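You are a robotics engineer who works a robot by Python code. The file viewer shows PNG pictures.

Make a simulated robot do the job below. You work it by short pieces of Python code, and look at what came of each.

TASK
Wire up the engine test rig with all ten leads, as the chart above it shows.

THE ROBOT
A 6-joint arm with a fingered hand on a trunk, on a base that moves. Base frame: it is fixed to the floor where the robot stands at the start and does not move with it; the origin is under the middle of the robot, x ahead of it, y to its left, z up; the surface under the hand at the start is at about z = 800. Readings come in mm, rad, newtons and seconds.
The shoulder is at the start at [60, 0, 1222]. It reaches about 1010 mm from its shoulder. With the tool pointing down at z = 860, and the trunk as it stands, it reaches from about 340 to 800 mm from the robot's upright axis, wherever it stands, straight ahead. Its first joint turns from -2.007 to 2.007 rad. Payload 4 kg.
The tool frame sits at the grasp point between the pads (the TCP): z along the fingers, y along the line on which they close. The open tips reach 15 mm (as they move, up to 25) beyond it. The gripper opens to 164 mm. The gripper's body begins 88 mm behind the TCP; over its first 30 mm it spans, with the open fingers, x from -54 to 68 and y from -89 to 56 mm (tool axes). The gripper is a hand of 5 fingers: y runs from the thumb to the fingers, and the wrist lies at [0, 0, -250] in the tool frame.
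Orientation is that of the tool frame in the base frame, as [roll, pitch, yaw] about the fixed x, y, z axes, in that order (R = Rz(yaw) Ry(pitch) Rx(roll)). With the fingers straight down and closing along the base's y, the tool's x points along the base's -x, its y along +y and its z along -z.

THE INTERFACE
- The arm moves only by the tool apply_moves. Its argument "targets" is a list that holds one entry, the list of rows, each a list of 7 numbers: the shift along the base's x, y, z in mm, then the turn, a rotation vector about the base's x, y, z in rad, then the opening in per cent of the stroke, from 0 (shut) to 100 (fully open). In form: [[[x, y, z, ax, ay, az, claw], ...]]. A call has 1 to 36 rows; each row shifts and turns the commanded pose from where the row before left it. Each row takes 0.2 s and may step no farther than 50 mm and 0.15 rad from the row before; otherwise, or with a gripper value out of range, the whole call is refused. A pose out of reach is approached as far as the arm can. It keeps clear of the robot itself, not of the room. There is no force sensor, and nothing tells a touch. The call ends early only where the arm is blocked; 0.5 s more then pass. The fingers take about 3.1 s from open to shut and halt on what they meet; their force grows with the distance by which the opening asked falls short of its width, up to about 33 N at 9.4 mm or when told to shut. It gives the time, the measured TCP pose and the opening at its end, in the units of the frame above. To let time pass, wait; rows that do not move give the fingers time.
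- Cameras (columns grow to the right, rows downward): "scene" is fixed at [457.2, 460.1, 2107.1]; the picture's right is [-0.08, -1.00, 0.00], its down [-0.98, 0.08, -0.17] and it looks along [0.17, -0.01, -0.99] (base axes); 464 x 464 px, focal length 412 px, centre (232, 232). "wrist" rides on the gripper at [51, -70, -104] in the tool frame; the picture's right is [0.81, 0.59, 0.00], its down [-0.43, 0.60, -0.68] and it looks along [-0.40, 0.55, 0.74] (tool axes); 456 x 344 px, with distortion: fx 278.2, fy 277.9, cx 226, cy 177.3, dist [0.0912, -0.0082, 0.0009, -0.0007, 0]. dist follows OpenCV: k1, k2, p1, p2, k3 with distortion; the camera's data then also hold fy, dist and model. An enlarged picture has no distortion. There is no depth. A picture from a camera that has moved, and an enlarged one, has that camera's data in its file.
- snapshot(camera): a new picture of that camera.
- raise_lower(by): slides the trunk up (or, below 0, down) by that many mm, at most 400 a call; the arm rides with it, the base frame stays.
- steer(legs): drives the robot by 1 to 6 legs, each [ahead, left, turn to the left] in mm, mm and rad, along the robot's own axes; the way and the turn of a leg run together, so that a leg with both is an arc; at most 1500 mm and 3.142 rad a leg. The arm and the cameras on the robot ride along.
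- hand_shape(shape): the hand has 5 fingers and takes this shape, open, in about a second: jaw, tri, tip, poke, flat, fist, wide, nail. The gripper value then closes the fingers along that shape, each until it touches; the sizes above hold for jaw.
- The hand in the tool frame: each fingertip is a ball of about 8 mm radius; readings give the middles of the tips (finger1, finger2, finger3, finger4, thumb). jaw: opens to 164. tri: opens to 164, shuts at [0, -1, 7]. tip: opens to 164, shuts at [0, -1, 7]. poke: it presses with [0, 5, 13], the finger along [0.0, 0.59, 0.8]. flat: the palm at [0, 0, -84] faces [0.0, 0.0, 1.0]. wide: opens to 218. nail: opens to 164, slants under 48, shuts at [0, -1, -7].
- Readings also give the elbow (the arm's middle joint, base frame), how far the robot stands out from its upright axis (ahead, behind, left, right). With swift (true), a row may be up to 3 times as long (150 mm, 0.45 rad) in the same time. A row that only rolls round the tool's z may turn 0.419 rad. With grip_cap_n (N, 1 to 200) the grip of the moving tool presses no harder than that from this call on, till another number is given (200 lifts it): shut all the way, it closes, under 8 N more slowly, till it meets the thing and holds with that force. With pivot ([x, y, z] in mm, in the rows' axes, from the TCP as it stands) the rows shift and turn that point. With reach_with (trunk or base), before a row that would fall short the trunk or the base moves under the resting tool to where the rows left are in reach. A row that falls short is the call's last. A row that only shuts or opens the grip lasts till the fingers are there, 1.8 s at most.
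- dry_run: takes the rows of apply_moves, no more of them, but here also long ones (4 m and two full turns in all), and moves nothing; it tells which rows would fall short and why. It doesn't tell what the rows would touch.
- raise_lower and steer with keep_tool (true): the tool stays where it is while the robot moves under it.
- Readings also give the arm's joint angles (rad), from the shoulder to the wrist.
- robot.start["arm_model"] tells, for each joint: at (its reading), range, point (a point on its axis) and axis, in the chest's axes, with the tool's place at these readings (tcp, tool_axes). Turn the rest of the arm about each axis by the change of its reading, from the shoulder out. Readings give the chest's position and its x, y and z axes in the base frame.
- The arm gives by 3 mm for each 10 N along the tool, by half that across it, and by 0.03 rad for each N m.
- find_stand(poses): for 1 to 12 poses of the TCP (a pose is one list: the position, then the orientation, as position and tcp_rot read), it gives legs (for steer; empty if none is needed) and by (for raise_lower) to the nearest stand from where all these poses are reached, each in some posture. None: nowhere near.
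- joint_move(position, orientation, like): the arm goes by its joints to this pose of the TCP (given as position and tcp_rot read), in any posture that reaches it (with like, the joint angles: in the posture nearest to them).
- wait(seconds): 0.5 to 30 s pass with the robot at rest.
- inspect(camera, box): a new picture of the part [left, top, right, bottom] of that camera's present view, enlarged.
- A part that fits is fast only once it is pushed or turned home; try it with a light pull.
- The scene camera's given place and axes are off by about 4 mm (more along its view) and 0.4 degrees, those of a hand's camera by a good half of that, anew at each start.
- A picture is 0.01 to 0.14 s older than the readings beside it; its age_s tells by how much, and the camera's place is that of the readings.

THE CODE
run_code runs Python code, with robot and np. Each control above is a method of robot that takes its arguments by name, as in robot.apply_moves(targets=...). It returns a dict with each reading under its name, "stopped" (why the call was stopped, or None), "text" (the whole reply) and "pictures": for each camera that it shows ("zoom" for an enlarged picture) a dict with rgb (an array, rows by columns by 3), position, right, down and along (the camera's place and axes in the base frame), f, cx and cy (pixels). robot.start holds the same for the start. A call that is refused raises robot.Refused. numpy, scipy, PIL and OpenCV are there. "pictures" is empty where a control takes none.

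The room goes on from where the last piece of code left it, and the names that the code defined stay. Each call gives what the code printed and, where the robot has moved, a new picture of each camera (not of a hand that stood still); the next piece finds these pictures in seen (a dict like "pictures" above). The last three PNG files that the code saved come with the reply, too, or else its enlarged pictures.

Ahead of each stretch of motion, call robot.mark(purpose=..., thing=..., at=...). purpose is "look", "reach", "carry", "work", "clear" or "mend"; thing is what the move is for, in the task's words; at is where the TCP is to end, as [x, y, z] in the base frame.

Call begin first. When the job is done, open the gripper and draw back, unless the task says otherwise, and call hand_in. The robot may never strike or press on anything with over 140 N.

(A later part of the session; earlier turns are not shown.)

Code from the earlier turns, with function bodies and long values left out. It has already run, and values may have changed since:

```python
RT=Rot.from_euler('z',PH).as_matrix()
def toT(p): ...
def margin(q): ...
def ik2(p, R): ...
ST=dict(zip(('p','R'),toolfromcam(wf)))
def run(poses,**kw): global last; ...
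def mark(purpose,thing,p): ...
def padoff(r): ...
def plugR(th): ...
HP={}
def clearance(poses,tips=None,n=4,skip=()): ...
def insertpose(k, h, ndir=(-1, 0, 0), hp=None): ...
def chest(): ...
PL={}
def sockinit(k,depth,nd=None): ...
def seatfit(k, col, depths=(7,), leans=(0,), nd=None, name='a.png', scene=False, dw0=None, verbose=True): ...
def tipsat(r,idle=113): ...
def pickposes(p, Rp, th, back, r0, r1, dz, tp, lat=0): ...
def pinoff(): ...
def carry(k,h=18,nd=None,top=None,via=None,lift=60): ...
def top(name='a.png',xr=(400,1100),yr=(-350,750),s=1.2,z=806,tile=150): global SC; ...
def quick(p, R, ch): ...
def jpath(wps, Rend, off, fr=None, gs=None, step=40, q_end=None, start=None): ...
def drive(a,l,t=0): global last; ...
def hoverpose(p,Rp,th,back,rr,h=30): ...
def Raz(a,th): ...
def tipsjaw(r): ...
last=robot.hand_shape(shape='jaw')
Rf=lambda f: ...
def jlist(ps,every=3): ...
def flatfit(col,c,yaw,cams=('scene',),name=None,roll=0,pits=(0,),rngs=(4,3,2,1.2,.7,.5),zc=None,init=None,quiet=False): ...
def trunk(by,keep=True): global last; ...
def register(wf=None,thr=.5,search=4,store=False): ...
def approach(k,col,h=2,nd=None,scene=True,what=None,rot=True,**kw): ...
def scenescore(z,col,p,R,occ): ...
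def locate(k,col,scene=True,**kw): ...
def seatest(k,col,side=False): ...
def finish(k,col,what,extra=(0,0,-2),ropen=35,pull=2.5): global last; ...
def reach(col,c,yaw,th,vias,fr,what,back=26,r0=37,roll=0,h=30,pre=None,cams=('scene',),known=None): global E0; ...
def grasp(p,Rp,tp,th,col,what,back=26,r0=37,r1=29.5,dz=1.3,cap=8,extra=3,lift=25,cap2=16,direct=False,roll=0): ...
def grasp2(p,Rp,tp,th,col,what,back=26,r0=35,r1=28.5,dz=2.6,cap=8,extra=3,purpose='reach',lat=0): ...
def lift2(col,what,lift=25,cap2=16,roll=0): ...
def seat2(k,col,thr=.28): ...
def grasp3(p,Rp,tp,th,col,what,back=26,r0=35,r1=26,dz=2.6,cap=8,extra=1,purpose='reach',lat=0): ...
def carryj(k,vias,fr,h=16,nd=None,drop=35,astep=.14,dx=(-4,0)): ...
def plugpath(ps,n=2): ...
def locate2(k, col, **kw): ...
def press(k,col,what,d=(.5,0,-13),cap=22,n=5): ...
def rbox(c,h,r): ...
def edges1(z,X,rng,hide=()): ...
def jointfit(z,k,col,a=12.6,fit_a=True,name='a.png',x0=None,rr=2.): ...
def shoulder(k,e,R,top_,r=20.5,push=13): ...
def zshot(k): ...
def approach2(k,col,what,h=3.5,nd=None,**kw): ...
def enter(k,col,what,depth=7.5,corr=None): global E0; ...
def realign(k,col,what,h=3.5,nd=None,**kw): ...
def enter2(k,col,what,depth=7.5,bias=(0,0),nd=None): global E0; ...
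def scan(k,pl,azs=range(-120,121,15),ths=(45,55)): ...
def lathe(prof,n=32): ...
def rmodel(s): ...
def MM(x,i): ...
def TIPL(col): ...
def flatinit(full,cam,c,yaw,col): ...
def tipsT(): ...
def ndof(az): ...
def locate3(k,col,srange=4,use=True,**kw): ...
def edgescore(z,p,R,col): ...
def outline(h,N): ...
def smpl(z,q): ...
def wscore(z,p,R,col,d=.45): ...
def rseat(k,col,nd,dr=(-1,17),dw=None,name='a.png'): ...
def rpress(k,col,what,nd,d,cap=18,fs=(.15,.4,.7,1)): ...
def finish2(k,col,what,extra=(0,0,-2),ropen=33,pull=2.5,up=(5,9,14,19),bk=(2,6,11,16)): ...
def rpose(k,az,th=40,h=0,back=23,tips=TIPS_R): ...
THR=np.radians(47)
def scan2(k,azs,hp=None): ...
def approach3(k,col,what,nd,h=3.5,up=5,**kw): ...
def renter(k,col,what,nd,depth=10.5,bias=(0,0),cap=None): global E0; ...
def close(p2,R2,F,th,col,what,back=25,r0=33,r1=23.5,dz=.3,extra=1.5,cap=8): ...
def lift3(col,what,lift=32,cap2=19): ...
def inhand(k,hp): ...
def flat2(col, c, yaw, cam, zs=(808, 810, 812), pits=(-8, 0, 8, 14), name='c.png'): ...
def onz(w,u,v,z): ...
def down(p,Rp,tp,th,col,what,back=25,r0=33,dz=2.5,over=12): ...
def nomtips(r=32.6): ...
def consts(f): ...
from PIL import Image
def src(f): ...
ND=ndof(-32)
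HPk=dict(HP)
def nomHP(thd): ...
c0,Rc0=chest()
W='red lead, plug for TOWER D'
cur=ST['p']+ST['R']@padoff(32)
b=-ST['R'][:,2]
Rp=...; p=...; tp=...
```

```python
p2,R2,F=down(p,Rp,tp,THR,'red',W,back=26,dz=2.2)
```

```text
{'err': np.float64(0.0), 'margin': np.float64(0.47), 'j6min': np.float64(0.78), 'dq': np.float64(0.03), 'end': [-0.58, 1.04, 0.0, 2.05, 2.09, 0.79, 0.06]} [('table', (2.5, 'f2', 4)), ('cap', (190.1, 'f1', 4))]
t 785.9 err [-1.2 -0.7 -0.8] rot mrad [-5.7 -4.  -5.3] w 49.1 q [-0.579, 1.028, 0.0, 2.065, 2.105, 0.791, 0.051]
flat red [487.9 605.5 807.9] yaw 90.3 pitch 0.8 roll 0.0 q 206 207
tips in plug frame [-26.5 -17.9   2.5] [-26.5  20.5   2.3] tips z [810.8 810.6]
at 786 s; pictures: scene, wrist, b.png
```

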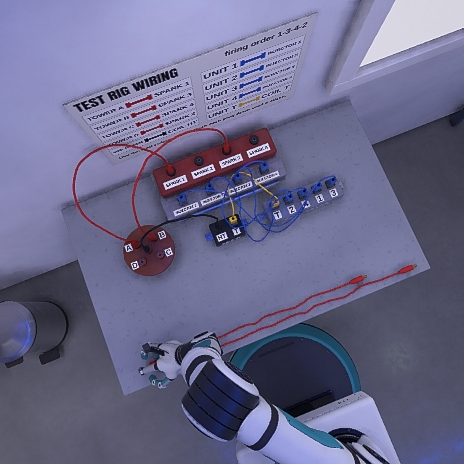

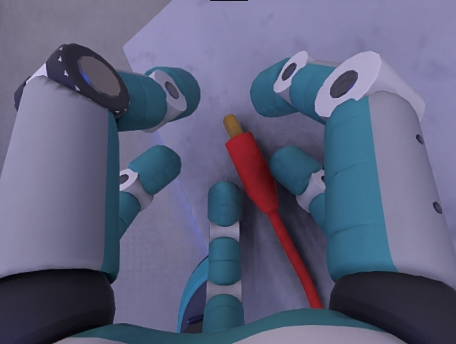

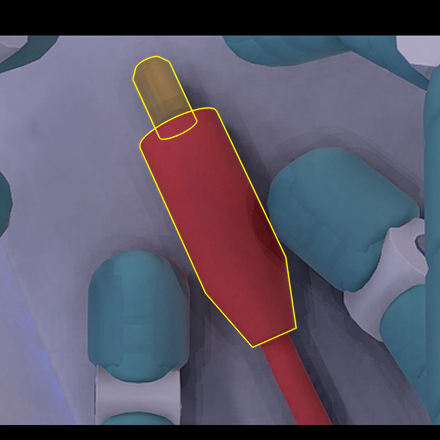

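```python
ok=close(p2,R2,(F+2*nomtips())/3,THR,'red',W,back=26,dz=0.9)
if ok:
    lift3('red',W,cap2=19)
    print(HP)
    scan2('TD',(-45,-30,-15))
```

```text
correction [ 1.3  0.5 -2.1]
t 797.1 err [-0.4  0.1  2.8] rot mrad [-5.7 -4.  -5.3] w 32.5 q [-0.569, 1.051, 0.0, 2.053, 2.103, 0.798, 0.038]
fingertips [[13.1, -5.5, 1.9], [13.7, 12.7, 2.9], [-13.4, 12.6, 2.5], [-13.6, -4.5, 2.1], [-0.3, -16.7, 3.6]]
squeeze on: True
t 798.5 err [ 0.8 -0.9  1.7] rot mrad [-5.7 -4.  -5.3] w 31.6 q [-0.569, 0.955, 0.0, 2.112, 2.072, 0.778, 0.084]
fingertips [[10.2, -3.8, 0.1], [12.6, 8.2, 1.8], [-13.7, 8.4, 0.5], [-10.7, -3.6, 0.3], [0.2, -12.0, -0.4]]
theta 45.4 yaw -1.1 roll -0.0 q 77/77 tips [-24.2 -12.9   2. ] [-24.8  13.4   2.8] [-11.4  -0.8  18. ] dw [ 0. -0.  0.] []
[488.2 606.4 851.4]
{'p': array([-0.8, -7.2, 20.3]), 'R': array([[-0. , -1. , -0. ],
       [-0.7,  0. , -0.7],
       [ 0.7, -0. , -0.7]]), 'col': 'red'}
TD -45 [-0.74, 1.22, 1.17, -1.0, 0.98, 2.2] 0.43 [('cap', (11.8, 'f5', 0)), ('plugTM', (27.4, 'f2', 0)), ('plugTA', (28.3, 'f2', 0))] open [('cap', (20.0, 'f5', 0))]
TD -30 [-0.73, 1.11, 1.4, -1.24, 0.77, 2.25] 0.64 [('cap', (11.7, 'f5', 0)), ('plugTM', (24.6, 'f3', 0)), ('TM', (27.5, 'f3', 0))] open [('cap', (19.9, 'f5', 0))]
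TD -15 [-0.69, 1.03, 1.58, -1.58, 0.59, 2.37] 0.64 [('cap', (11.6, 'f5', 0)), ('plugTM', (19.0, 'f3', 0)), ('TM', (24.6, 'f3', 0))] open [('cap', (19.9, 'f5', 0))]
at 799 s; pictures: scene, wrist, a.png
```

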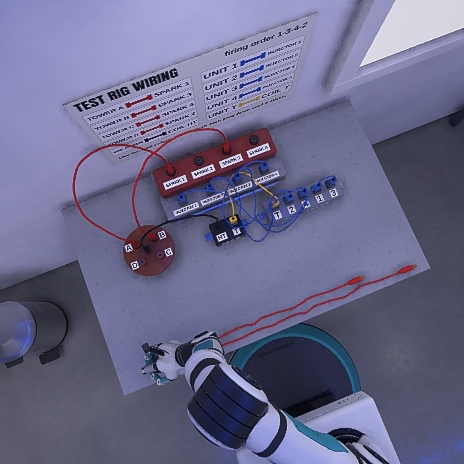

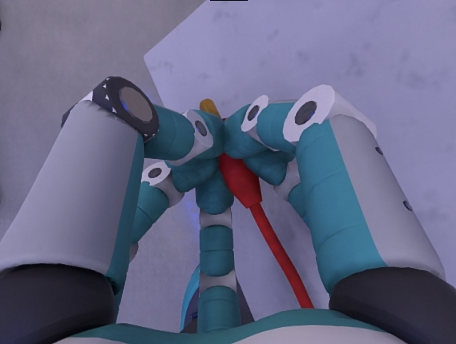

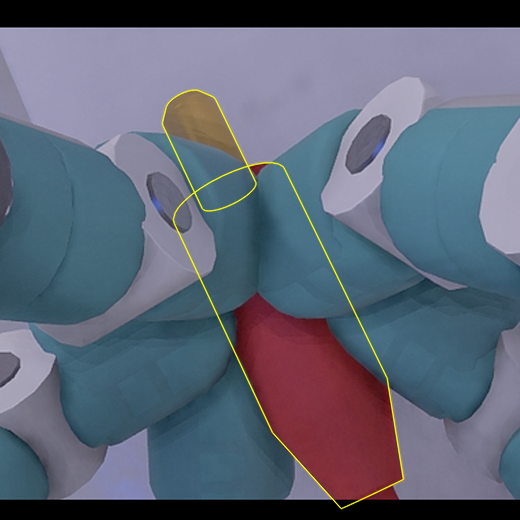

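```python
ND=ndof(-33)
ps,J=carryj('TD',[(540,565,905),(690,528,958)],(.22,.78),h=18,nd=ND,dx=(-8,2),drop=20)
jlist(ps,2); plugpath(ps,2)
```

```text
{'err': np.float64(0.0), 'margin': np.float64(0.5), 'j6min': np.float64(0.63), 'dq': np.float64(0.36), 'end': [-0.73, 1.06, 0.0, 1.4, -1.16, 0.82, 2.2]} 17 [('plugTM', (29.3, 'f3', 15)), ('TD', (36.9, 'f5', 15)), ('plugTA', (40.7, 'f2', 15)), ('cap', (44.6, 'f5', 15))] seated: [('TD', (6.9, 'f5', 0)), ('cap', (13.7, 'f5', 0)), ('plugTM', (25.6, 'f3', 0)), ('TM', (29.2, 'f3', 0))]
0 [-0.53, 0.93, 2.06, 1.87, 0.76, 0.21] 0.0
2 [-0.46, 0.86, 1.89, 1.26, 0.75, 0.62] 0.0
4 [-0.51, 0.81, 1.8, 0.86, 0.65, 0.92] 0.0
6 [-0.57, 0.8, 1.7, 0.41, 0.63, 1.25] 0.0
8 [-0.63, 0.82, 1.6, -0.0, 0.69, 1.52] 0.0
10 [-0.69, 0.86, 1.51, -0.35, 0.78, 1.69] 0.0
12 [-0.73, 0.92, 1.47, -0.7, 0.8, 1.9] 0.0
14 [-0.74, 0.99, 1.45, -1.1, 0.82, 2.16] 0.0
16 [-0.73, 1.06, 1.4, -1.16, 0.82, 2.2] 0.0
[498. 618. 864.] [-0.1  1.   0. ]
[537. 600. 902.] [-0.3  0.9 -0.1]
[566. 588. 905.] [-0.4  0.9 -0.3]
[597. 575. 908.] [-0.4  0.7 -0.5]
[630. 559. 913.] [-0.4  0.5 -0.7]
[665. 542. 919.] [-0.4  0.3 -0.9]
[712. 528. 920.] [-0.2  0.2 -1. ]
[764. 514. 917.] [-0.  0. -1.]
[781. 510. 899.] [ 0.  0. -1.]
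[781. 510. 899.] [ 0.  0. -1.]
at 799 s; pictures: none, as the robot has not moved
```

```python
assert J['margin']>.1
mark('carry',W,ps[-1][0]); run(ps,grip_cap_n=20)
PL['dw']=np.zeros(3); locate3('TD','red',ths=(-4,3,10))
```

```text
t 802.8 err [-0.2  0.9  1. ] rot mrad [ 3.1 -7.7  0. ] w 30.7 q [-0.733, 1.044, 0.0, 1.421, -1.173, 0.819, 2.218]
reg ['TD'] [ 0.2 -0.1  0.4] own rim [ 0.4 -0.1  0.5] 0.58
scene s 1.5 [0.8, 1.1, 1.5, 1.9, 2.5, 3.3, 4.6, 6.2, 7.9, 9.2, 9.8, 10.3, 8.7, 6.6, 4.9, 3.6, 3.0] sd [0.52, -0.7, -0.5]
theta 48.8 yaw 0.8 roll -0.0 q 85/85 tips [-25.1 -12.7   3. ] [-25.5  13.5   2. ] [-13.4   0.   18. ] dw [ 0.9 -1.2 -0.4] []
  tip-sock [ 1.5 -0.6 18.2] lean [4.1 0. ] twist -33.2 pin-sock [-3.7  0.4 58.2]
at 806 s; pictures: scene, wrist, a.png, b.png
```

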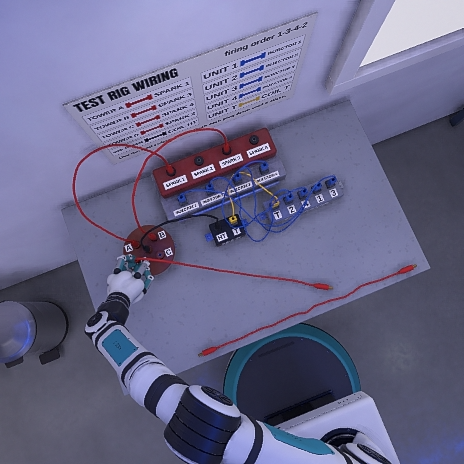

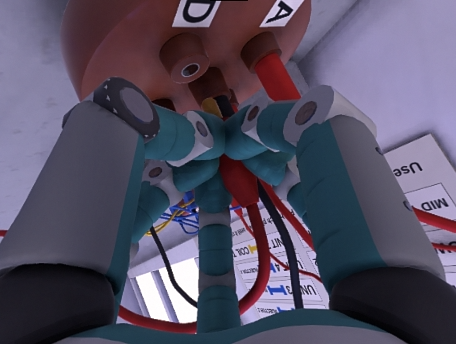

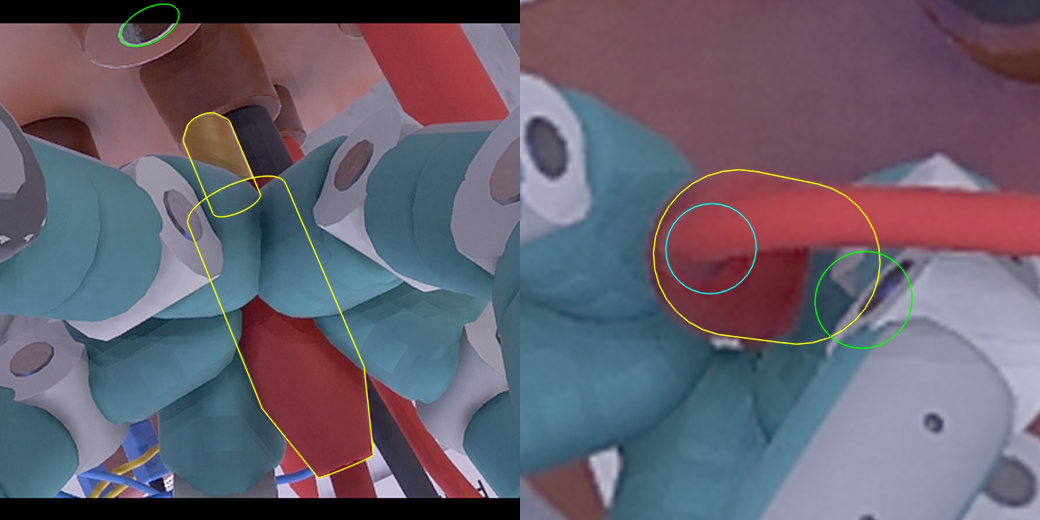

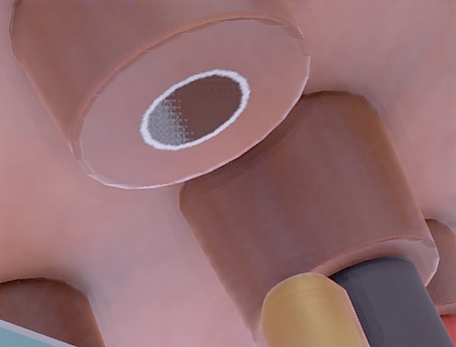

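```python
approach3('TD','red',W,ND,ths=(0,4))
```

```text
{'err': np.float64(0.0), 'margin': np.float64(0.59), 'j6min': np.float64(0.81), 'dq': np.float64(0.08), 'end': [-0.72, 1.09, 0.0, 1.35, -1.06, 0.81, 2.08]} [('TD', (23.8, 'f5', 3)), ('plugTM', (24.6, 'f3', 3)), ('cap', (32.7, 'f5', 3)), ('plugTA', (36.3, 'f2', 3))]
t 807.0 err [-0.5  1.1  1. ] rot mrad [ 1.7 -1.   6.5] w 30.7 q [-0.717, 1.077, 0.0, 1.365, -1.072, 0.806, 2.089]
fingertips [[10.2, -3.8, 0.1], [12.0, 7.5, 0.4], [-14.2, 8.3, 1.0], [-10.0, -3.7, 0.1], [-0.6, -11.6, -0.5]]
reg [] [0.5 0.3 0. ] own rim [0.5 0.3 0. ] 0.4
scene s 0.0 [0.0, 0.4, 0.8, 1.3, 1.8, 2.5, 3.1, 4.4, 5.2, 4.5, 3.4, 1.8, 0.5, -0.1, -0.3, -0.4, -0.2] sd [0.52, -0.72, -0.46]
theta 48.9 yaw 0.8 roll -0.0 q 86/86 tips [-25.1 -12.7   3. ] [-25.5  13.5   2. ] [-13.4   0.1  18. ] dw [0.5 0.3 0. ] []
  tip-sock [0.2 0.5 3.1] lean [-0.1 -0.1] twist -32.7 pin-sock [-2.   1.6 43.4]
at 810 s; pictures: scene, wrist, a.png, b.png
```

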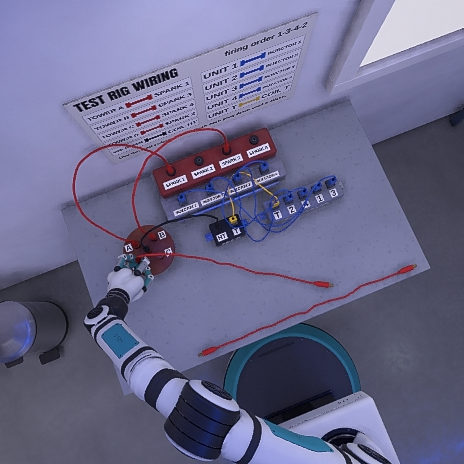

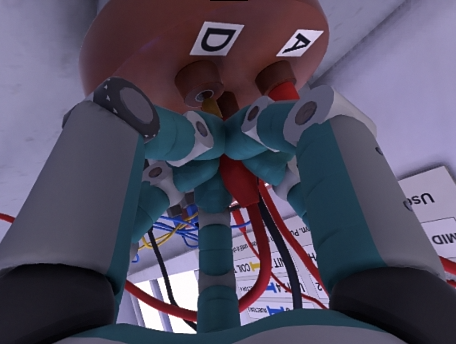

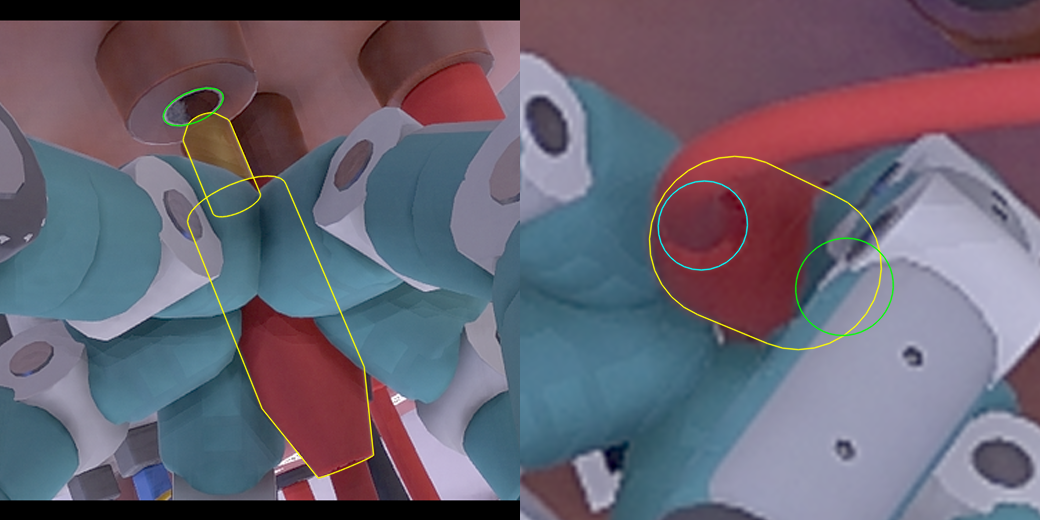

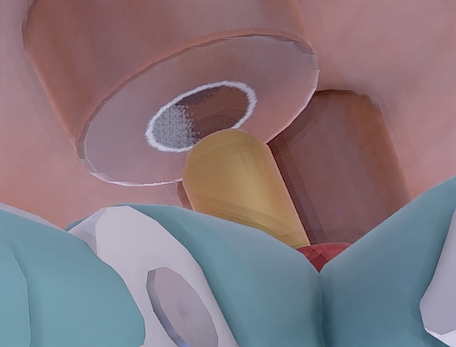

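```python
HPk=dict(HP); renter('TD','red',W,ND); inhand('TD',HPk)
```

```text
t 811.1 err [-0.3  1.2  2.3] rot mrad [-3.1 -4.8  4.5] w 30.7 q [-0.721, 1.107, 0.0, 1.349, -1.086, 0.81, 2.117]
fingertips [[10.4, -4.1, -1.0], [12.0, 7.5, 0.4], [-14.2, 8.3, 1.0], [-10.0, -3.7, 0.1], [-0.6, -11.6, -0.5]]
gives [0.2 0.1 1.3]
depth 8.9 of 15; top leans X -0.5 Y -0.7; mouth off [0.3 0.3] score w 14.1 s 6.9 tips [-24.4 -12.4   3.6] [-25.3  13.8   2.7] [-12.9   0.5  18.5]
by grip: tip-sock [-0.3 -0.2 -9.3] top leans [-0.3  0.2]
at 814 s; pictures: scene, wrist, a.png, b.png
```

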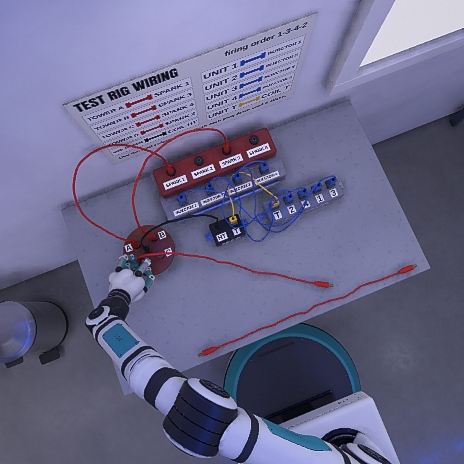

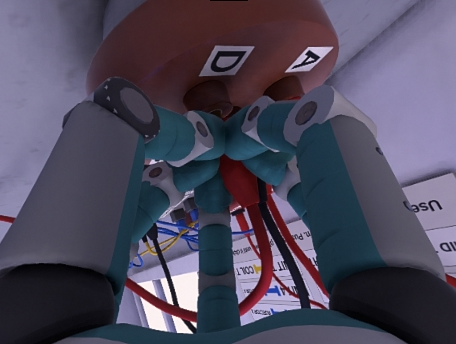

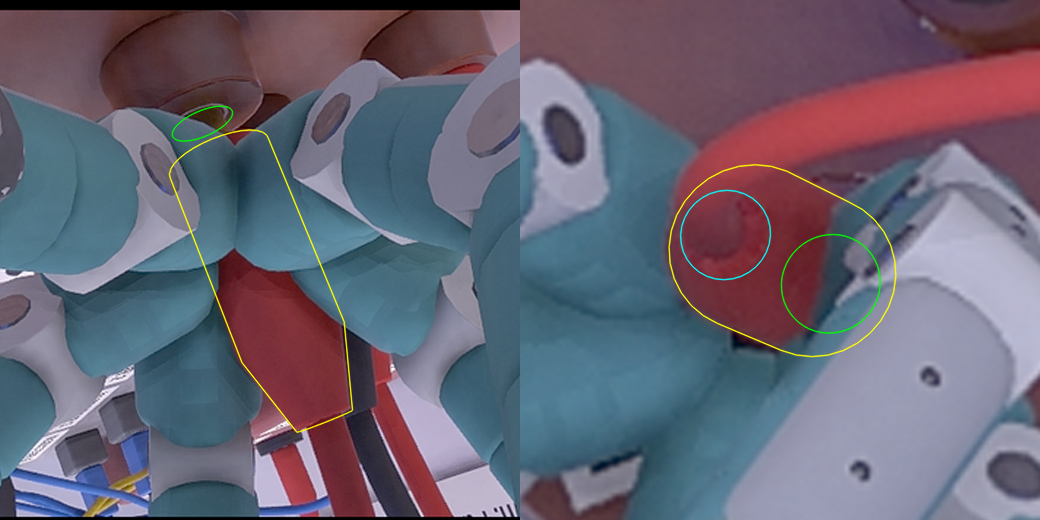

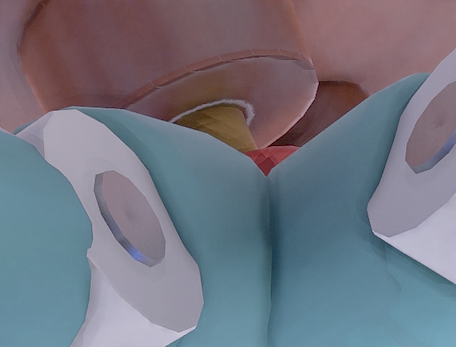

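```python
rpress('TD','red',W,ND,(0,0,-15),cap=22,fs=(.12,.35,.6,.82,1)); inhand('TD',HPk)
```

```text
t 815.3 err [-1.4  0.7  8.9] rot mrad [ -6.3 -13.4   3.7] w 31.2 q [-0.723, 1.131, 0.0, 1.33, -1.098, 0.812, 2.131]
fingertips [[10.9, -3.3, -1.2], [11.9, 7.6, 1.2], [-14.2, 9.3, 1.3], [-10.5, -3.4, -0.1], [-0.5, -10.3, -0.8]]
gives [-0.9 -0.4  7.9]
depth 15.4 of 15; top leans X 0.5 Y -1.0; mouth off [-0.2  0.5] score w 13.7 s 7.0 tips [-22.7 -13.4   4.3] [-24.4  12.7   3.1] [-12.2  -0.8  18.8]
by grip: tip-sock [ -0.8   1.5 -17. ] top leans [-0.8  0.5]
at 818 s; pictures: scene, wrist, a.png
```

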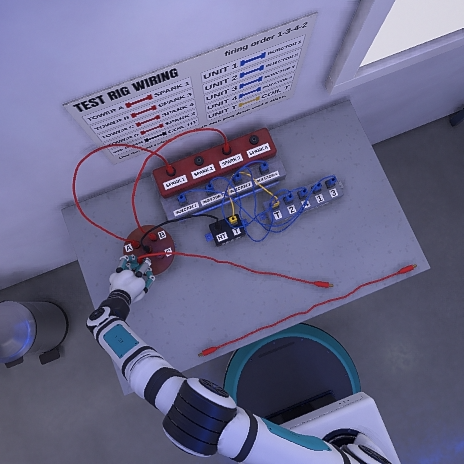

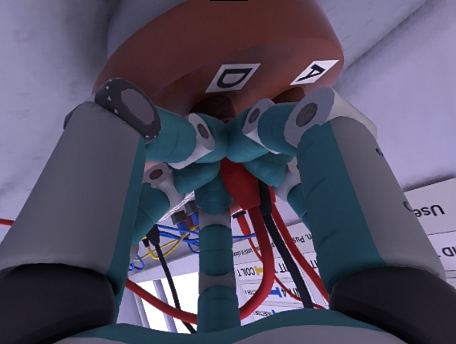

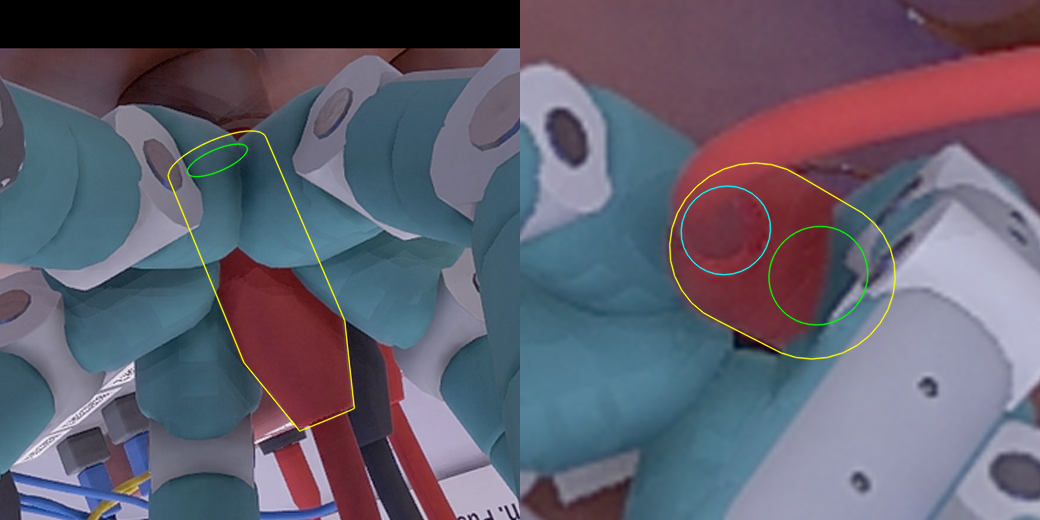

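```python
finish2('TD','red',W,extra=None,ropen=32,up=(7,12,18,23))
rseat('TD','red',ND,dr=(10,18))
top('c.png',(400,1060),(-330,720),1.1,808)
```

```text
t 819.1 err [-0.2  0.3  0.6] rot mrad [-3.9 -4.2  4.5] w 31.6 q [-0.721, 1.114, 0.0, 1.349, -1.089, 0.805, 2.124]
pull gives [ 0.2 -0.7 -0.4]
t 820.5 err [-0.6  1.5  1.1] rot mrad [-3.1 -8.4  3.6] w 48.0 q [-0.745, 1.065, 0.0, 1.386, -1.072, 0.826, 2.122]
depth 16.9 of 15; top leans X 0.5 Y 0.4; mouth off [0.4 0. ] score w 34.0 s 4.7 tips [-53.9 -19.5   0.6] [-53.5  18.4   1.8] [-15.7  -0.5  45. ]
at 821 s; pictures: scene, wrist, b.png, a.png, c.png
```

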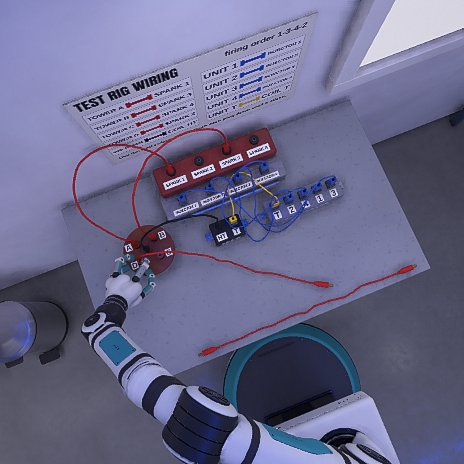

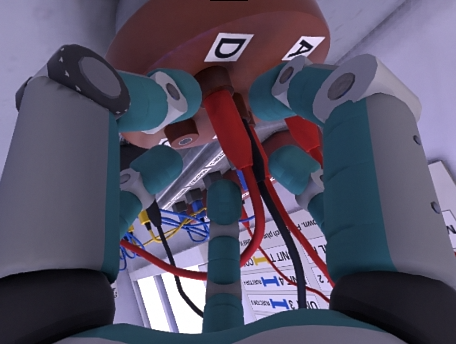

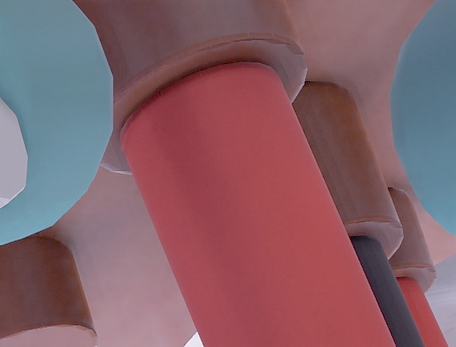

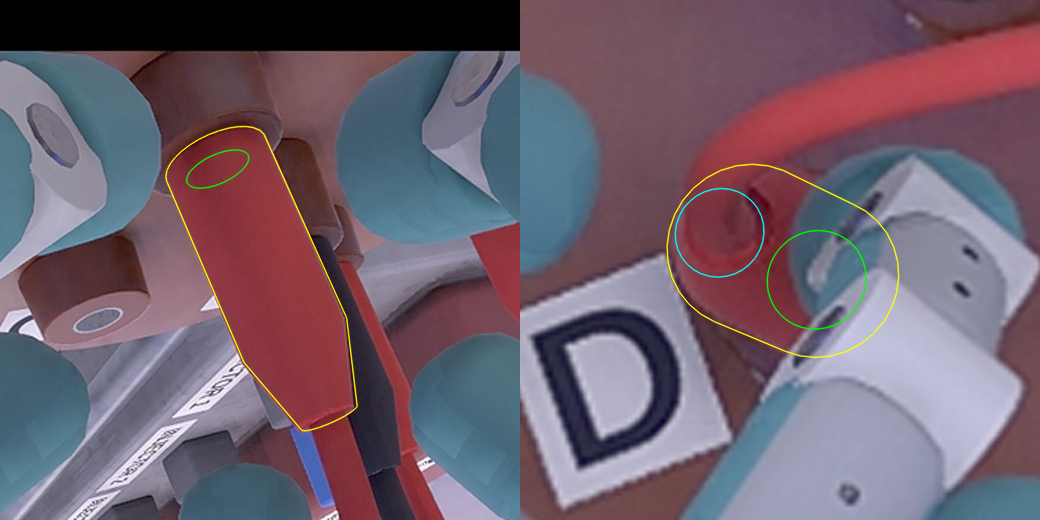

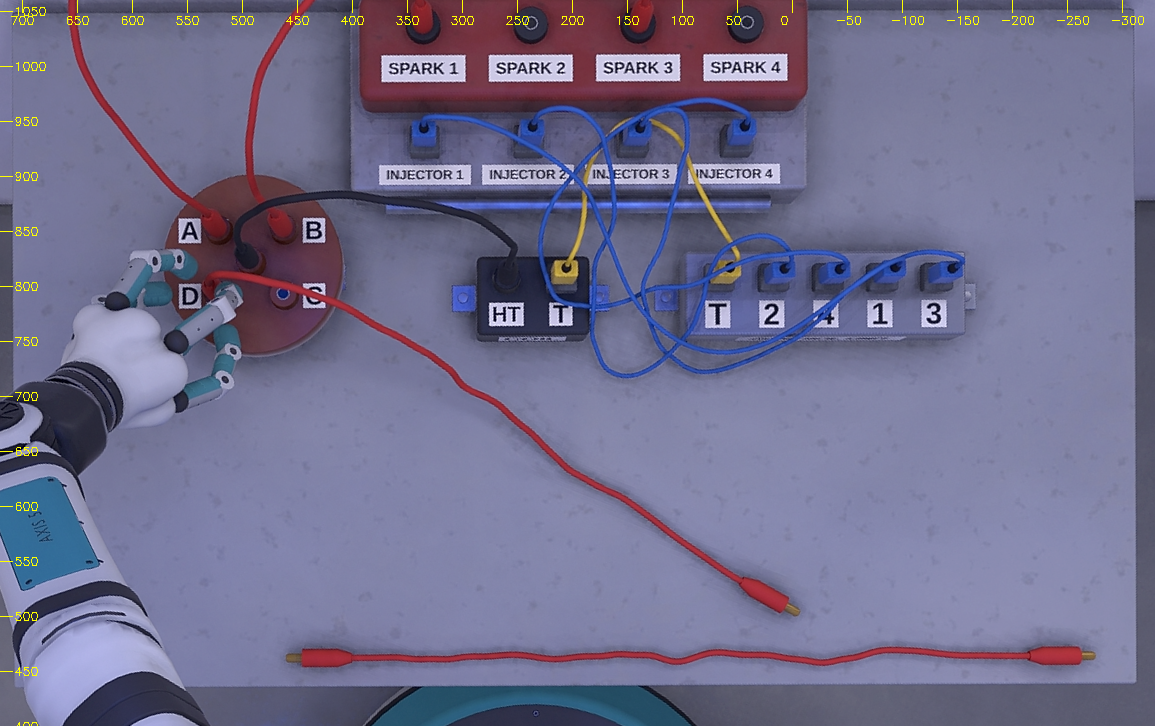

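```python
W='red lead, plug for SPARK 2'
cur=ST['p']+ST['R']@padoff(32); b=-ST['R'][:,2]
print(cur,b)
p,Rp,tp=reach('red',(521,25),-122,THR,[(660,470,985),(545,110,915)],(.12,.85),W,r0=33,back=26,pre=[cur+b*50+np.array([-8,0,0])])
```

```text
[780.3 511.5 933.6] [-0.5  0.4  0.8]
flat red [509.6   6.9 808. ] yaw -119.6 pitch -0.4 roll 0.1 q 213 213
{'err': np.float64(0.0), 'margin': np.float64(0.42), 'j6min': np.float64(0.73), 'dq': np.float64(0.19), 'end': [0.05, 1.0, 0.0, 1.93, -0.96, 0.93, -0.24]} 22 [('plugTD', (28.8, 'f2', 0)), ('table', (30.5, 'f2', 20)), ('cap', (48.9, 'f5', 0)), ('plugTM', (55.1, 'f3', 0))] down: [('table', (0.5, 'f2', 0)), ('unit', (150.4, 'palm', 0)), ('coil', (155.0, 'wrist', 0)), ('plugCT', (165.2, 'wrist', 0))]
t 825.4 err [-1.  -0.6  1.3] rot mrad [ 3.1  4.  -7.2] w 49.8 q [0.054, 0.99, 0.0, 1.934, -0.951, 0.929, -0.248]
flat red [509.4   7.1 807.2] yaw -119.6 pitch 0.4 roll -0.0 q 173 173
at 825 s; pictures: scene, wrist, c.png, a.png
```

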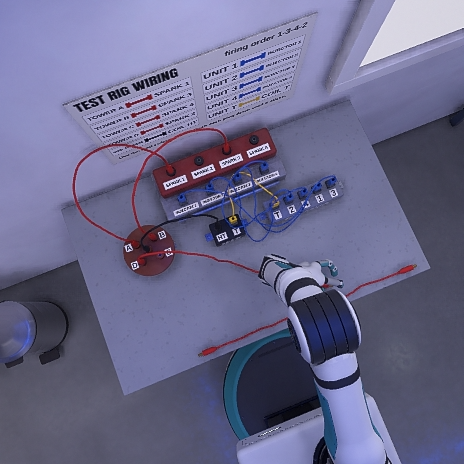

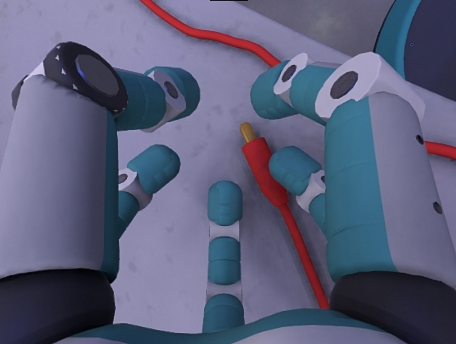

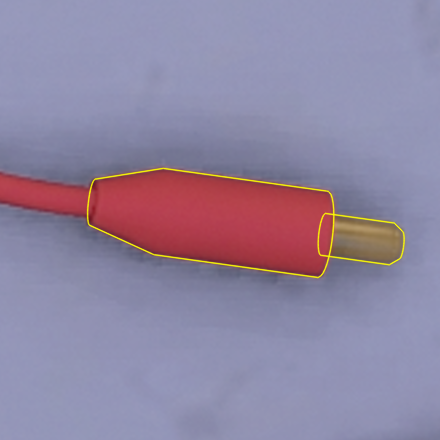

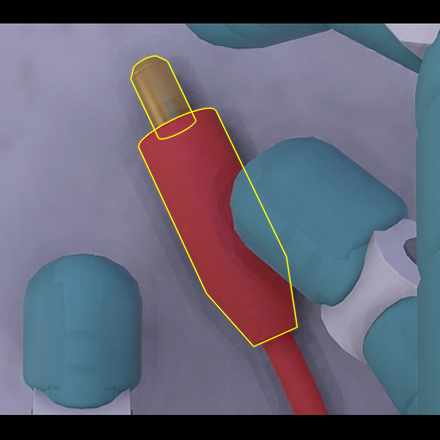

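```python
p2,R2,F=down(p,Rp,tp,THR,'red',W,back=26,dz=2.2)
```

```text
{'err': np.float64(0.0), 'margin': np.float64(0.49), 'j6min': np.float64(0.91), 'dq': np.float64(0.03), 'end': [0.05, 1.07, 0.0, 1.88, -0.98, 0.91, -0.21]} [('table', (1.7, 'f2', 4)), ('unit', (151.3, 'palm', 4))]
t 826.6 err [-1.5 -0.7  2.1] rot mrad [ 4.3  2.1 -8. ] w 49.8 q [0.056, 1.065, 0.0, 1.888, -0.972, 0.909, -0.216]
flat red [509.4   6.1 807.5] yaw -119.3 pitch 0.6 roll 0.0 q 205 205
tips in plug frame [-26.7 -18.5   2.5] [-26.1  19.9   3. ] tips z [810.3 810.8]
at 827 s; pictures: scene, wrist, b.png
```

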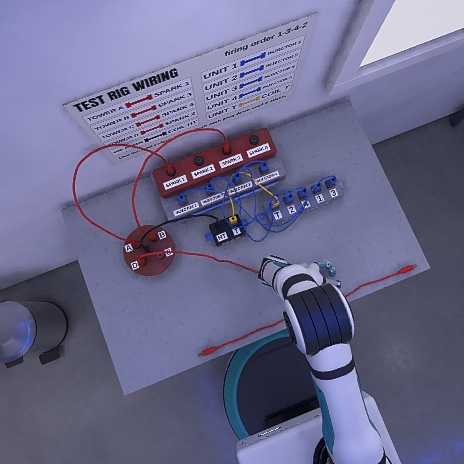

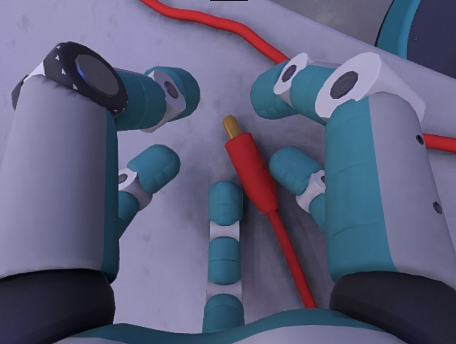

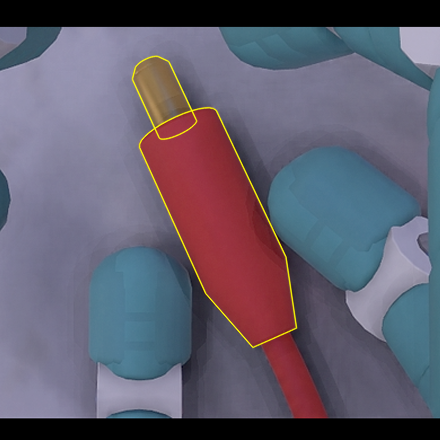

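```python
ok=close(p2,R2,(F+2*nomtips())/3,THR,'red',W,back=26,dz=0.9)
if ok:
    lift3('red',W,cap2=19)
    print(HP)
    scan2('S2',(-35,-25,-15,0,20))
top('c.png',(650,1200),(0,650),1.5,1000)
```

```text
correction [-0.8 -0.  -2.5]
t 837.8 err [-1.7 -1.2  1.8] rot mrad [ 4.3  2.1 -8. ] w 35.1 q [0.047, 1.093, 0.0, 1.869, -0.969, 0.908, -0.208]
fingertips [[15.7, -5.5, 0.8], [13.6, 13.1, 3.7], [-14.0, 13.0, 3.8], [-15.2, -5.4, 1.7], [0.3, -18.2, 2.3]]
squeeze on: True
t 839.1 err [-0.6 -0.2  1.8] rot mrad [ 7.8  0.1 -5. ] w 32.2 q [0.045, 0.998, 0.0, 1.927, -0.946, 0.927, -0.244]
fingertips [[10.6, -4.1, -0.5], [13.2, 8.7, 1.0], [-13.8, 7.9, 1.1], [-10.5, -3.8, -1.3], [-0.1, -11.6, 0.6]]
theta 44.5 yaw 0.4 roll -0.0 q 85/85 tips [-25.3 -13.5   1.8] [-24.8  13.5   2.3] [-11.1  -0.1  16.4] dw [-0.  0.  0.] []
[508.2   4.1 852.4]
{'p': array([-0.1, -8.1, 20.1]), 'R': array([[ 0. , -1. , -0. ],
       [-0.7, -0. , -0.7],
       [ 0.7,  0. , -0.7]]), 'col': 'red'}
S2 -35 [-0.22, 1.29, 0.91, -1.08, 0.64, 1.63] 0.77 [('plugS1', (4.8, 'f1', 0)), ('cover', (6.8, 'f5', 0)), ('plugI2', (22.9, 'f4', 0))] open [('plugS1', (4.7, 'f1', 0))]
S2 -25 [-0.19, 1.22, 1.06, -1.21, 0.46, 1.63] 0.95 [('cover', (7.0, 'f5', 0)), ('plugS1', (13.2, 'f1', 0)), ('plugI1', (17.9, 'cam', 0))] open [('cover', (15.8, 'f5', 0))]
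S2 -15 [-0.15, 1.17, 1.15, -1.36, 0.29, 1.64] 1.12 [('cover', (7.0, 'f5', 0)), ('plugI2', (8.0, 'f5', 0)), ('plugI1', (23.3, 'cam', 0))] open [('plugI2', (13.6, 'f5', 0))]
S2 0 [-0.07, 1.14, 1.22, -1.81, 0.05, 1.85] 1.05 [('plugI2', (-1.4, 'f5', 0)), ('cover', (7.0, 'f5', 0)), ('I2', (34.0, 'f5', 0))] open [('plugI2', (3.8, 'f5', 0))]
S2 20 [0.02, 1.17, 1.16, 1.38, 0.27, -1.66] 1.13 [('cover', (7.0, 'f5', 0)), ('plugI2', (12.0, 'f5', 0)), ('plugS3', (19.1, 'f4', 0))] open [('cover', (15.8, 'f5', 0))]
at 842 s; pictures: scene, wrist, a.png, c.png
```

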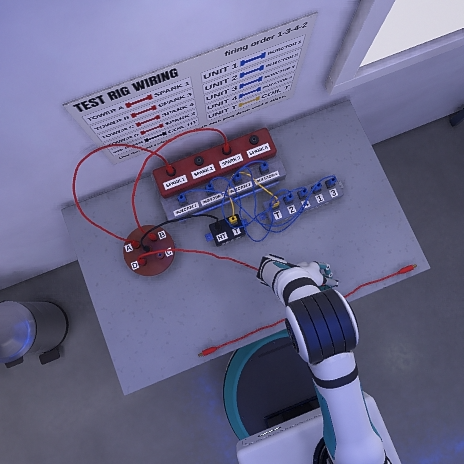

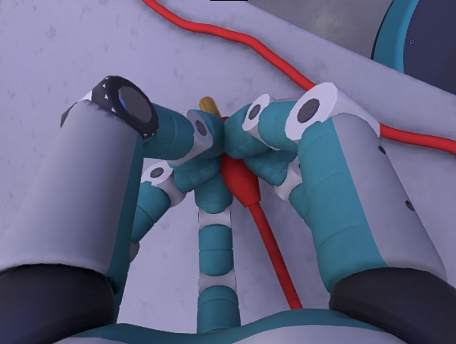

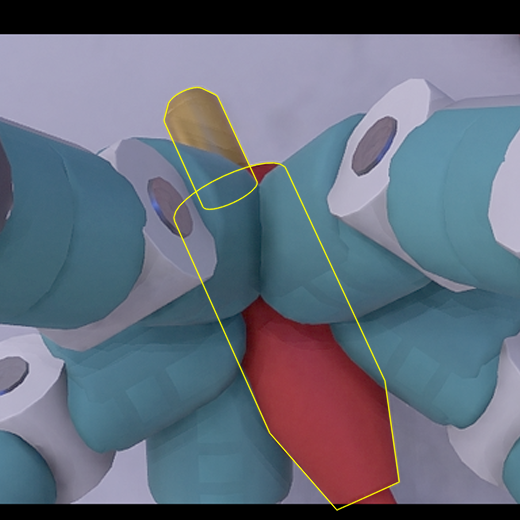

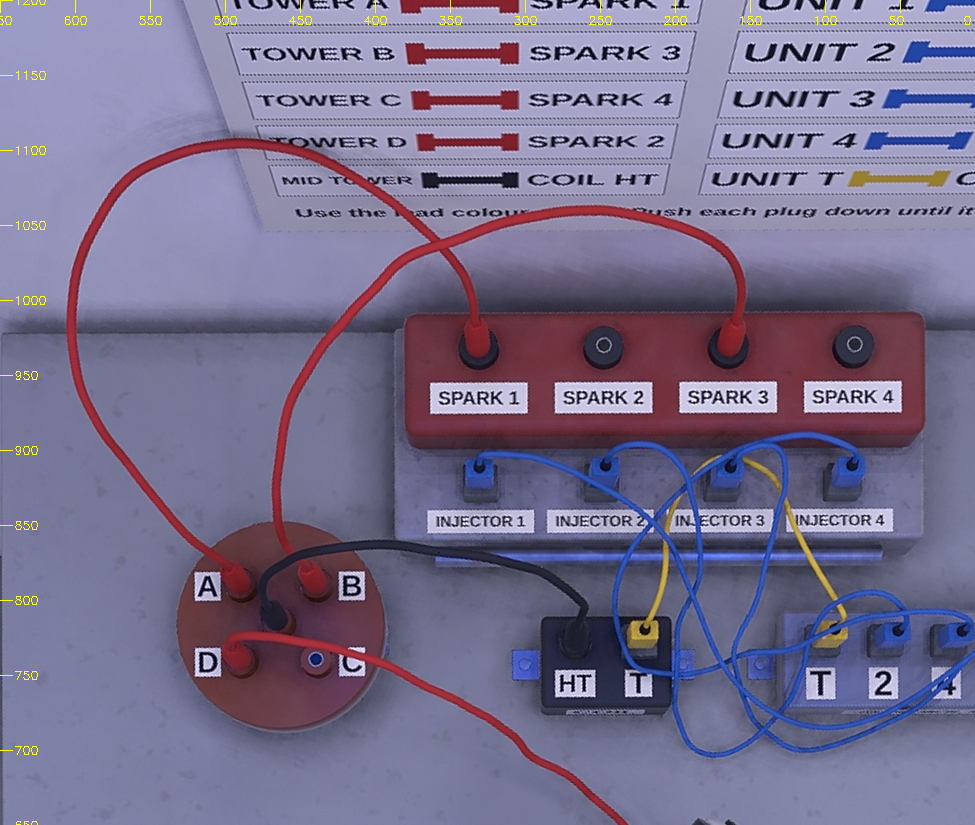

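```python
ND=ndof(-23)
ps,J=carryj('S2',[(575,62,935),(725,140,1075),(885,212,1078)],(.14,.55,.9),h=18,nd=ND,dx=(-22,-3),drop=24)
jlist(ps,2); plugpath(ps,2)
for p_,R_,g_ in ps[::2]: print('cam',np.round(p_+R_@np.array([51,-70,-104.])),'knuckle',np.round(p_+R_@np.array([0,56,-88.])))
```

```text
{'err': np.float64(0.0), 'margin': np.float64(0.5), 'j6min': np.float64(0.42), 'dq': np.float64(0.16), 'end': [-0.18, 1.14, 0.0, 1.12, -1.18, 0.43, 1.57]} 21 [('plugS1', (24.5, 'f1', 19)), ('plugI2', (35.2, 'f5', 19)), ('S2', (35.5, 'f5', 19)), ('wall', (38.5, 'f2', 19))] seated: [('S2', (5.3, 'f5', 0)), ('cover', (9.0, 'f5', 0)), ('plugS1', (15.2, 'f1', 0)), ('plugI2', (16.7, 'f5', 0))]
0 [0.03, 0.96, 1.95, -0.95, 0.91, -0.19] 0.0
2 [-0.03, 0.77, 2.04, -0.98, 0.87, -0.01] 0.0
4 [-0.06, 0.63, 2.06, -0.96, 0.8, 0.14] 0.0
6 [-0.08, 0.54, 2.05, -0.96, 0.73, 0.32] 0.0
8 [-0.11, 0.47, 2.04, -1.01, 0.68, 0.56] 0.0
10 [-0.14, 0.47, 1.97, -1.07, 0.63, 0.82] 0.0
12 [-0.15, 0.57, 1.82, -1.08, 0.55, 1.05] 0.0
14 [-0.17, 0.68, 1.66, -1.15, 0.49, 1.34] 0.0
16 [-0.18, 0.86, 1.46, -1.23, 0.45, 1.54] 0.0
18 [-0.18, 1.05, 1.24, -1.24, 0.42, 1.64] 0.0
20 [-0.18, 1.14, 1.12, -1.18, 0.43, 1.57] 0.0
[510.  -2. 865.] [-0.5 -0.9  0. ]
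[549.  24. 919.] [-0.5 -0.8 -0.1]
[590.  50. 956.] [-0.6 -0.8 -0.3]
[634.  75. 990.] [-0.6 -0.7 -0.5]
[ 679.  101. 1023.] [-0.5 -0.6 -0.6]
[ 733.  129. 1044.] [-0.4 -0.5 -0.8]
[ 801.  165. 1040.] [-0.3 -0.3 -0.9]
[ 870.  200. 1037.] [-0.2 -0.2 -1. ]
[931. 223. 997.] [-0.1 -0.1 -1. ]
[982. 240. 954.] [-0. -0. -1.]
[1000.  243.  935.] [-0. -0. -1.]
[1000.  243.  935.] [-0. -0. -1.]
cam [489.  79. 993.] knuckle [577. 117. 895.]
cam [ 502.  108. 1038.] knuckle [612. 142. 963.]
cam [ 523.  134. 1065.] knuckle [ 650.  159. 1021.]
cam [ 551.  161. 1085.] knuckle [ 687.  174. 1074.]
cam [ 584.  190. 1103.] knuckle [ 719.  189. 1124.]
cam [ 632.  223. 1110.] knuckle [ 758.  204. 1160.]
cam [ 700.  261. 1102.] knuckle [ 811.  219. 1169.]
cam [ 769.  298. 1095.] knuckle [ 861.  233. 1172.]
cam [ 830.  322. 1055.] knuckle [ 910.  245. 1134.]
cam [ 880.  339. 1012.] knuckle [ 952.  254. 1091.]
cam [898. 342. 992.] knuckle [ 970.  256. 1071.]
at 842 s; pictures: none, as the robot has not moved
```

```python
ps,J=carryj('S2',[(572,60,935),(720,125,1080),(925,212,1112)],(.14,.55,.92),h=18,nd=ND,dx=(-16,-3),drop=36)
jlist(ps,3)
for p_,R_,g_ in ps[8:]: print(np.round(p_+R_@pinoff()),'cam',np.round(p_+R_@np.array([51,-70,-104.])),'knuckle',np.round(p_+R_@np.array([0,56,-88.])),'wrist',np.round(p_-250*R_[:,2]))
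```

```text
{'err': np.float64(0.0), 'margin': np.float64(0.5), 'j6min': np.float64(0.43), 'dq': np.float64(0.17), 'end': [-0.18, 1.14, 0.0, 1.12, -1.18, 0.43, 1.57]} 22 [('plugS1', (24.5, 'f1', 20)), ('plugI2', (35.2, 'f5', 20)), ('S2', (35.5, 'f5', 20)), ('wall', (38.5, 'f2', 20))] seated: [('S2', (5.3, 'f5', 0)), ('cover', (9.0, 'f5', 0)), ('plugS1', (15.2, 'f1', 0)), ('plugI2', (16.7, 'f5', 0))]
0 [0.03, 0.96, 1.95, -0.96, 0.91, -0.19] 0.0
3 [-0.04, 0.68, 2.06, -0.97, 0.83, 0.07] 0.0
6 [-0.07, 0.52, 2.06, -0.96, 0.73, 0.33] 0.0
9 [-0.11, 0.44, 2.03, -1.07, 0.66, 0.72] 0.0
12 [-0.13, 0.54, 1.81, -1.06, 0.56, 1.01] 0.0
15 [-0.16, 0.71, 1.55, -1.18, 0.47, 1.43] 0.0
18 [-0.18, 1.0, 1.27, -1.2, 0.43, 1.58] 0.0
21 [-0.18, 1.14, 1.12, -1.18, 0.43, 1.57] 0.0
[ 694.  114. 1055.] cam [ 582.  181. 1107.] knuckle [ 717.  176. 1130.] wrist [ 625.  241. 1260.]
[ 716.  123. 1074.] cam [ 603.  195. 1114.] knuckle [ 733.  183. 1153.] wrist [ 630.  249. 1273.]
[ 747.  136. 1084.] cam [ 633.  212. 1118.] knuckle [ 758.  190. 1169.] wrist [ 646.  255. 1282.]
[ 781.  151. 1090.] cam [ 668.  230. 1118.] knuckle [ 787.  198. 1179.] wrist [ 668.  260. 1285.]
[ 816.  166. 1095.] cam [ 705.  248. 1119.] knuckle [ 815.  206. 1188.] wrist [ 690.  267. 1287.]
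[ 851.  181. 1100.] cam [ 742.  267. 1120.] knuckle [ 843.  215. 1195.] wrist [ 711.  275. 1287.]
[ 886.  195. 1106.] cam [ 779.  286. 1121.] knuckle [ 870.  223. 1202.] wrist [ 733.  284. 1285.]
[ 918.  209. 1106.] cam [ 815.  304. 1118.] knuckle [ 895.  231. 1202.] wrist [ 753.  293. 1276.]
[ 941.  220. 1084.] cam [ 839.  316. 1097.] knuckle [ 916.  239. 1180.] wrist [ 774.  301. 1253.]
[ 959.  229. 1051.] cam [ 859.  326. 1066.] knuckle [ 933.  245. 1147.] wrist [ 791.  307. 1221.]
[ 977.  238. 1020.] cam [ 877.  336. 1037.] knuckle [ 949.  251. 1117.] wrist [ 807.  312. 1190.]
[987. 242. 999.] cam [ 888.  340. 1016.] knuckle [ 960.  254. 1095.] wrist [ 818.  315. 1169.]
[994. 243. 983.] cam [ 895.  341. 1000.] knuckle [ 967.  256. 1079.] wrist [ 825.  317. 1153.]
[998. 244. 975.] cam [898. 342. 992.] knuckle [ 970.  256. 1071.] wrist [ 828.  317. 1145.]
at 842 s; pictures: none, as the robot has not moved
```

```python
assert J['margin']>.1
mark('carry',W,ps[-1][0]); run(ps,grip_cap_n=20)
PL['dw']=np.zeros(3); locate3('S2','red',ths=(-4,3,10))
```

```text
t 847.2 err [0.  1.9 1. ] rot mrad [-1.  -2.8  4.5] w 23.6 q [-0.18, 1.126, 0.0, 1.145, -1.218, 0.426, 1.602]
reg [] [0. 0. 0.] own rim [0. 0. 0.] 0
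scene s 2.5 [1.0, 1.2, 1.3, 1.6, 2.0, 2.3, 2.7, 3.3, 4.0, 4.9, 6.1, 7.9, 9.6, 9.9, 8.9, 7.4, 5.7] sd [0.63, -0.61, -0.48]
theta 49.3 yaw -2.5 roll 0.1 q 82/83 tips [-25.  -13.8   2.8] [-24.2  12.7   2.3] [-15.5  -0.7  15.8] dw [ 1.6 -1.5 -1.2] []
  tip-sock [ 3.7 -3.2 16.2] lean [ 3.5 -4.4] twist -22.9 pin-sock [-0.9  1.3 55.4]
at 847 s; pictures: scene, wrist, a.png, b.png
```

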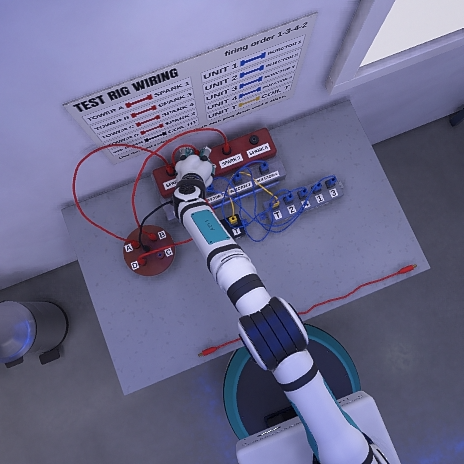

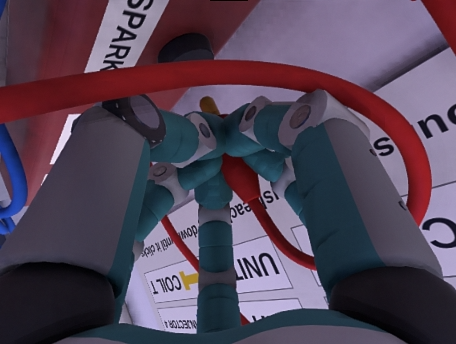

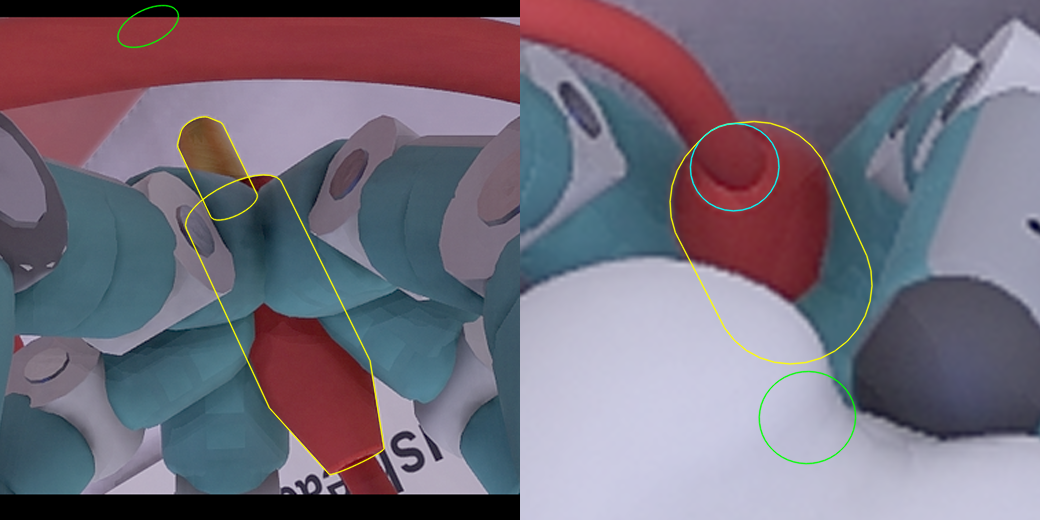

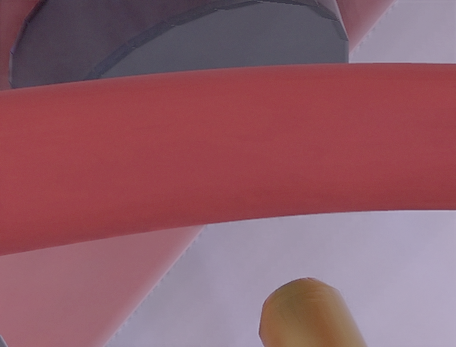

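```python
top('c.png',(680,1120),(50,620),2.0,950)
s=robot.snapshot(camera='wrist')
im=s['pictures']['wrist']['rgb']
Image.fromarray((255*(im/255.)**.7).astype(np.uint8)).resize((1368,1032),Image.LANCZOS).save('a.png')
wf=s['pictures']['wrist']; print(toT(wf['position']), [RT.T@np.array(wf[k]) for k in ('right','down','along')])
print(last['fingertips'])
```

```text
[897.2 342.3 992.8] [array([0.7, 0.6, 0.4]), array([-0.2, -0.4,  0.9]), array([ 0.7, -0.7, -0.1])]
[[9.8, -3.8, 1.2], [13.9, 6.2, 2.9], [-12.6, 6.8, 3.0], [-9.0, -3.3, 0.9], [0.4, -9.5, 1.2]]
at 847 s; pictures: c.png, a.png
```

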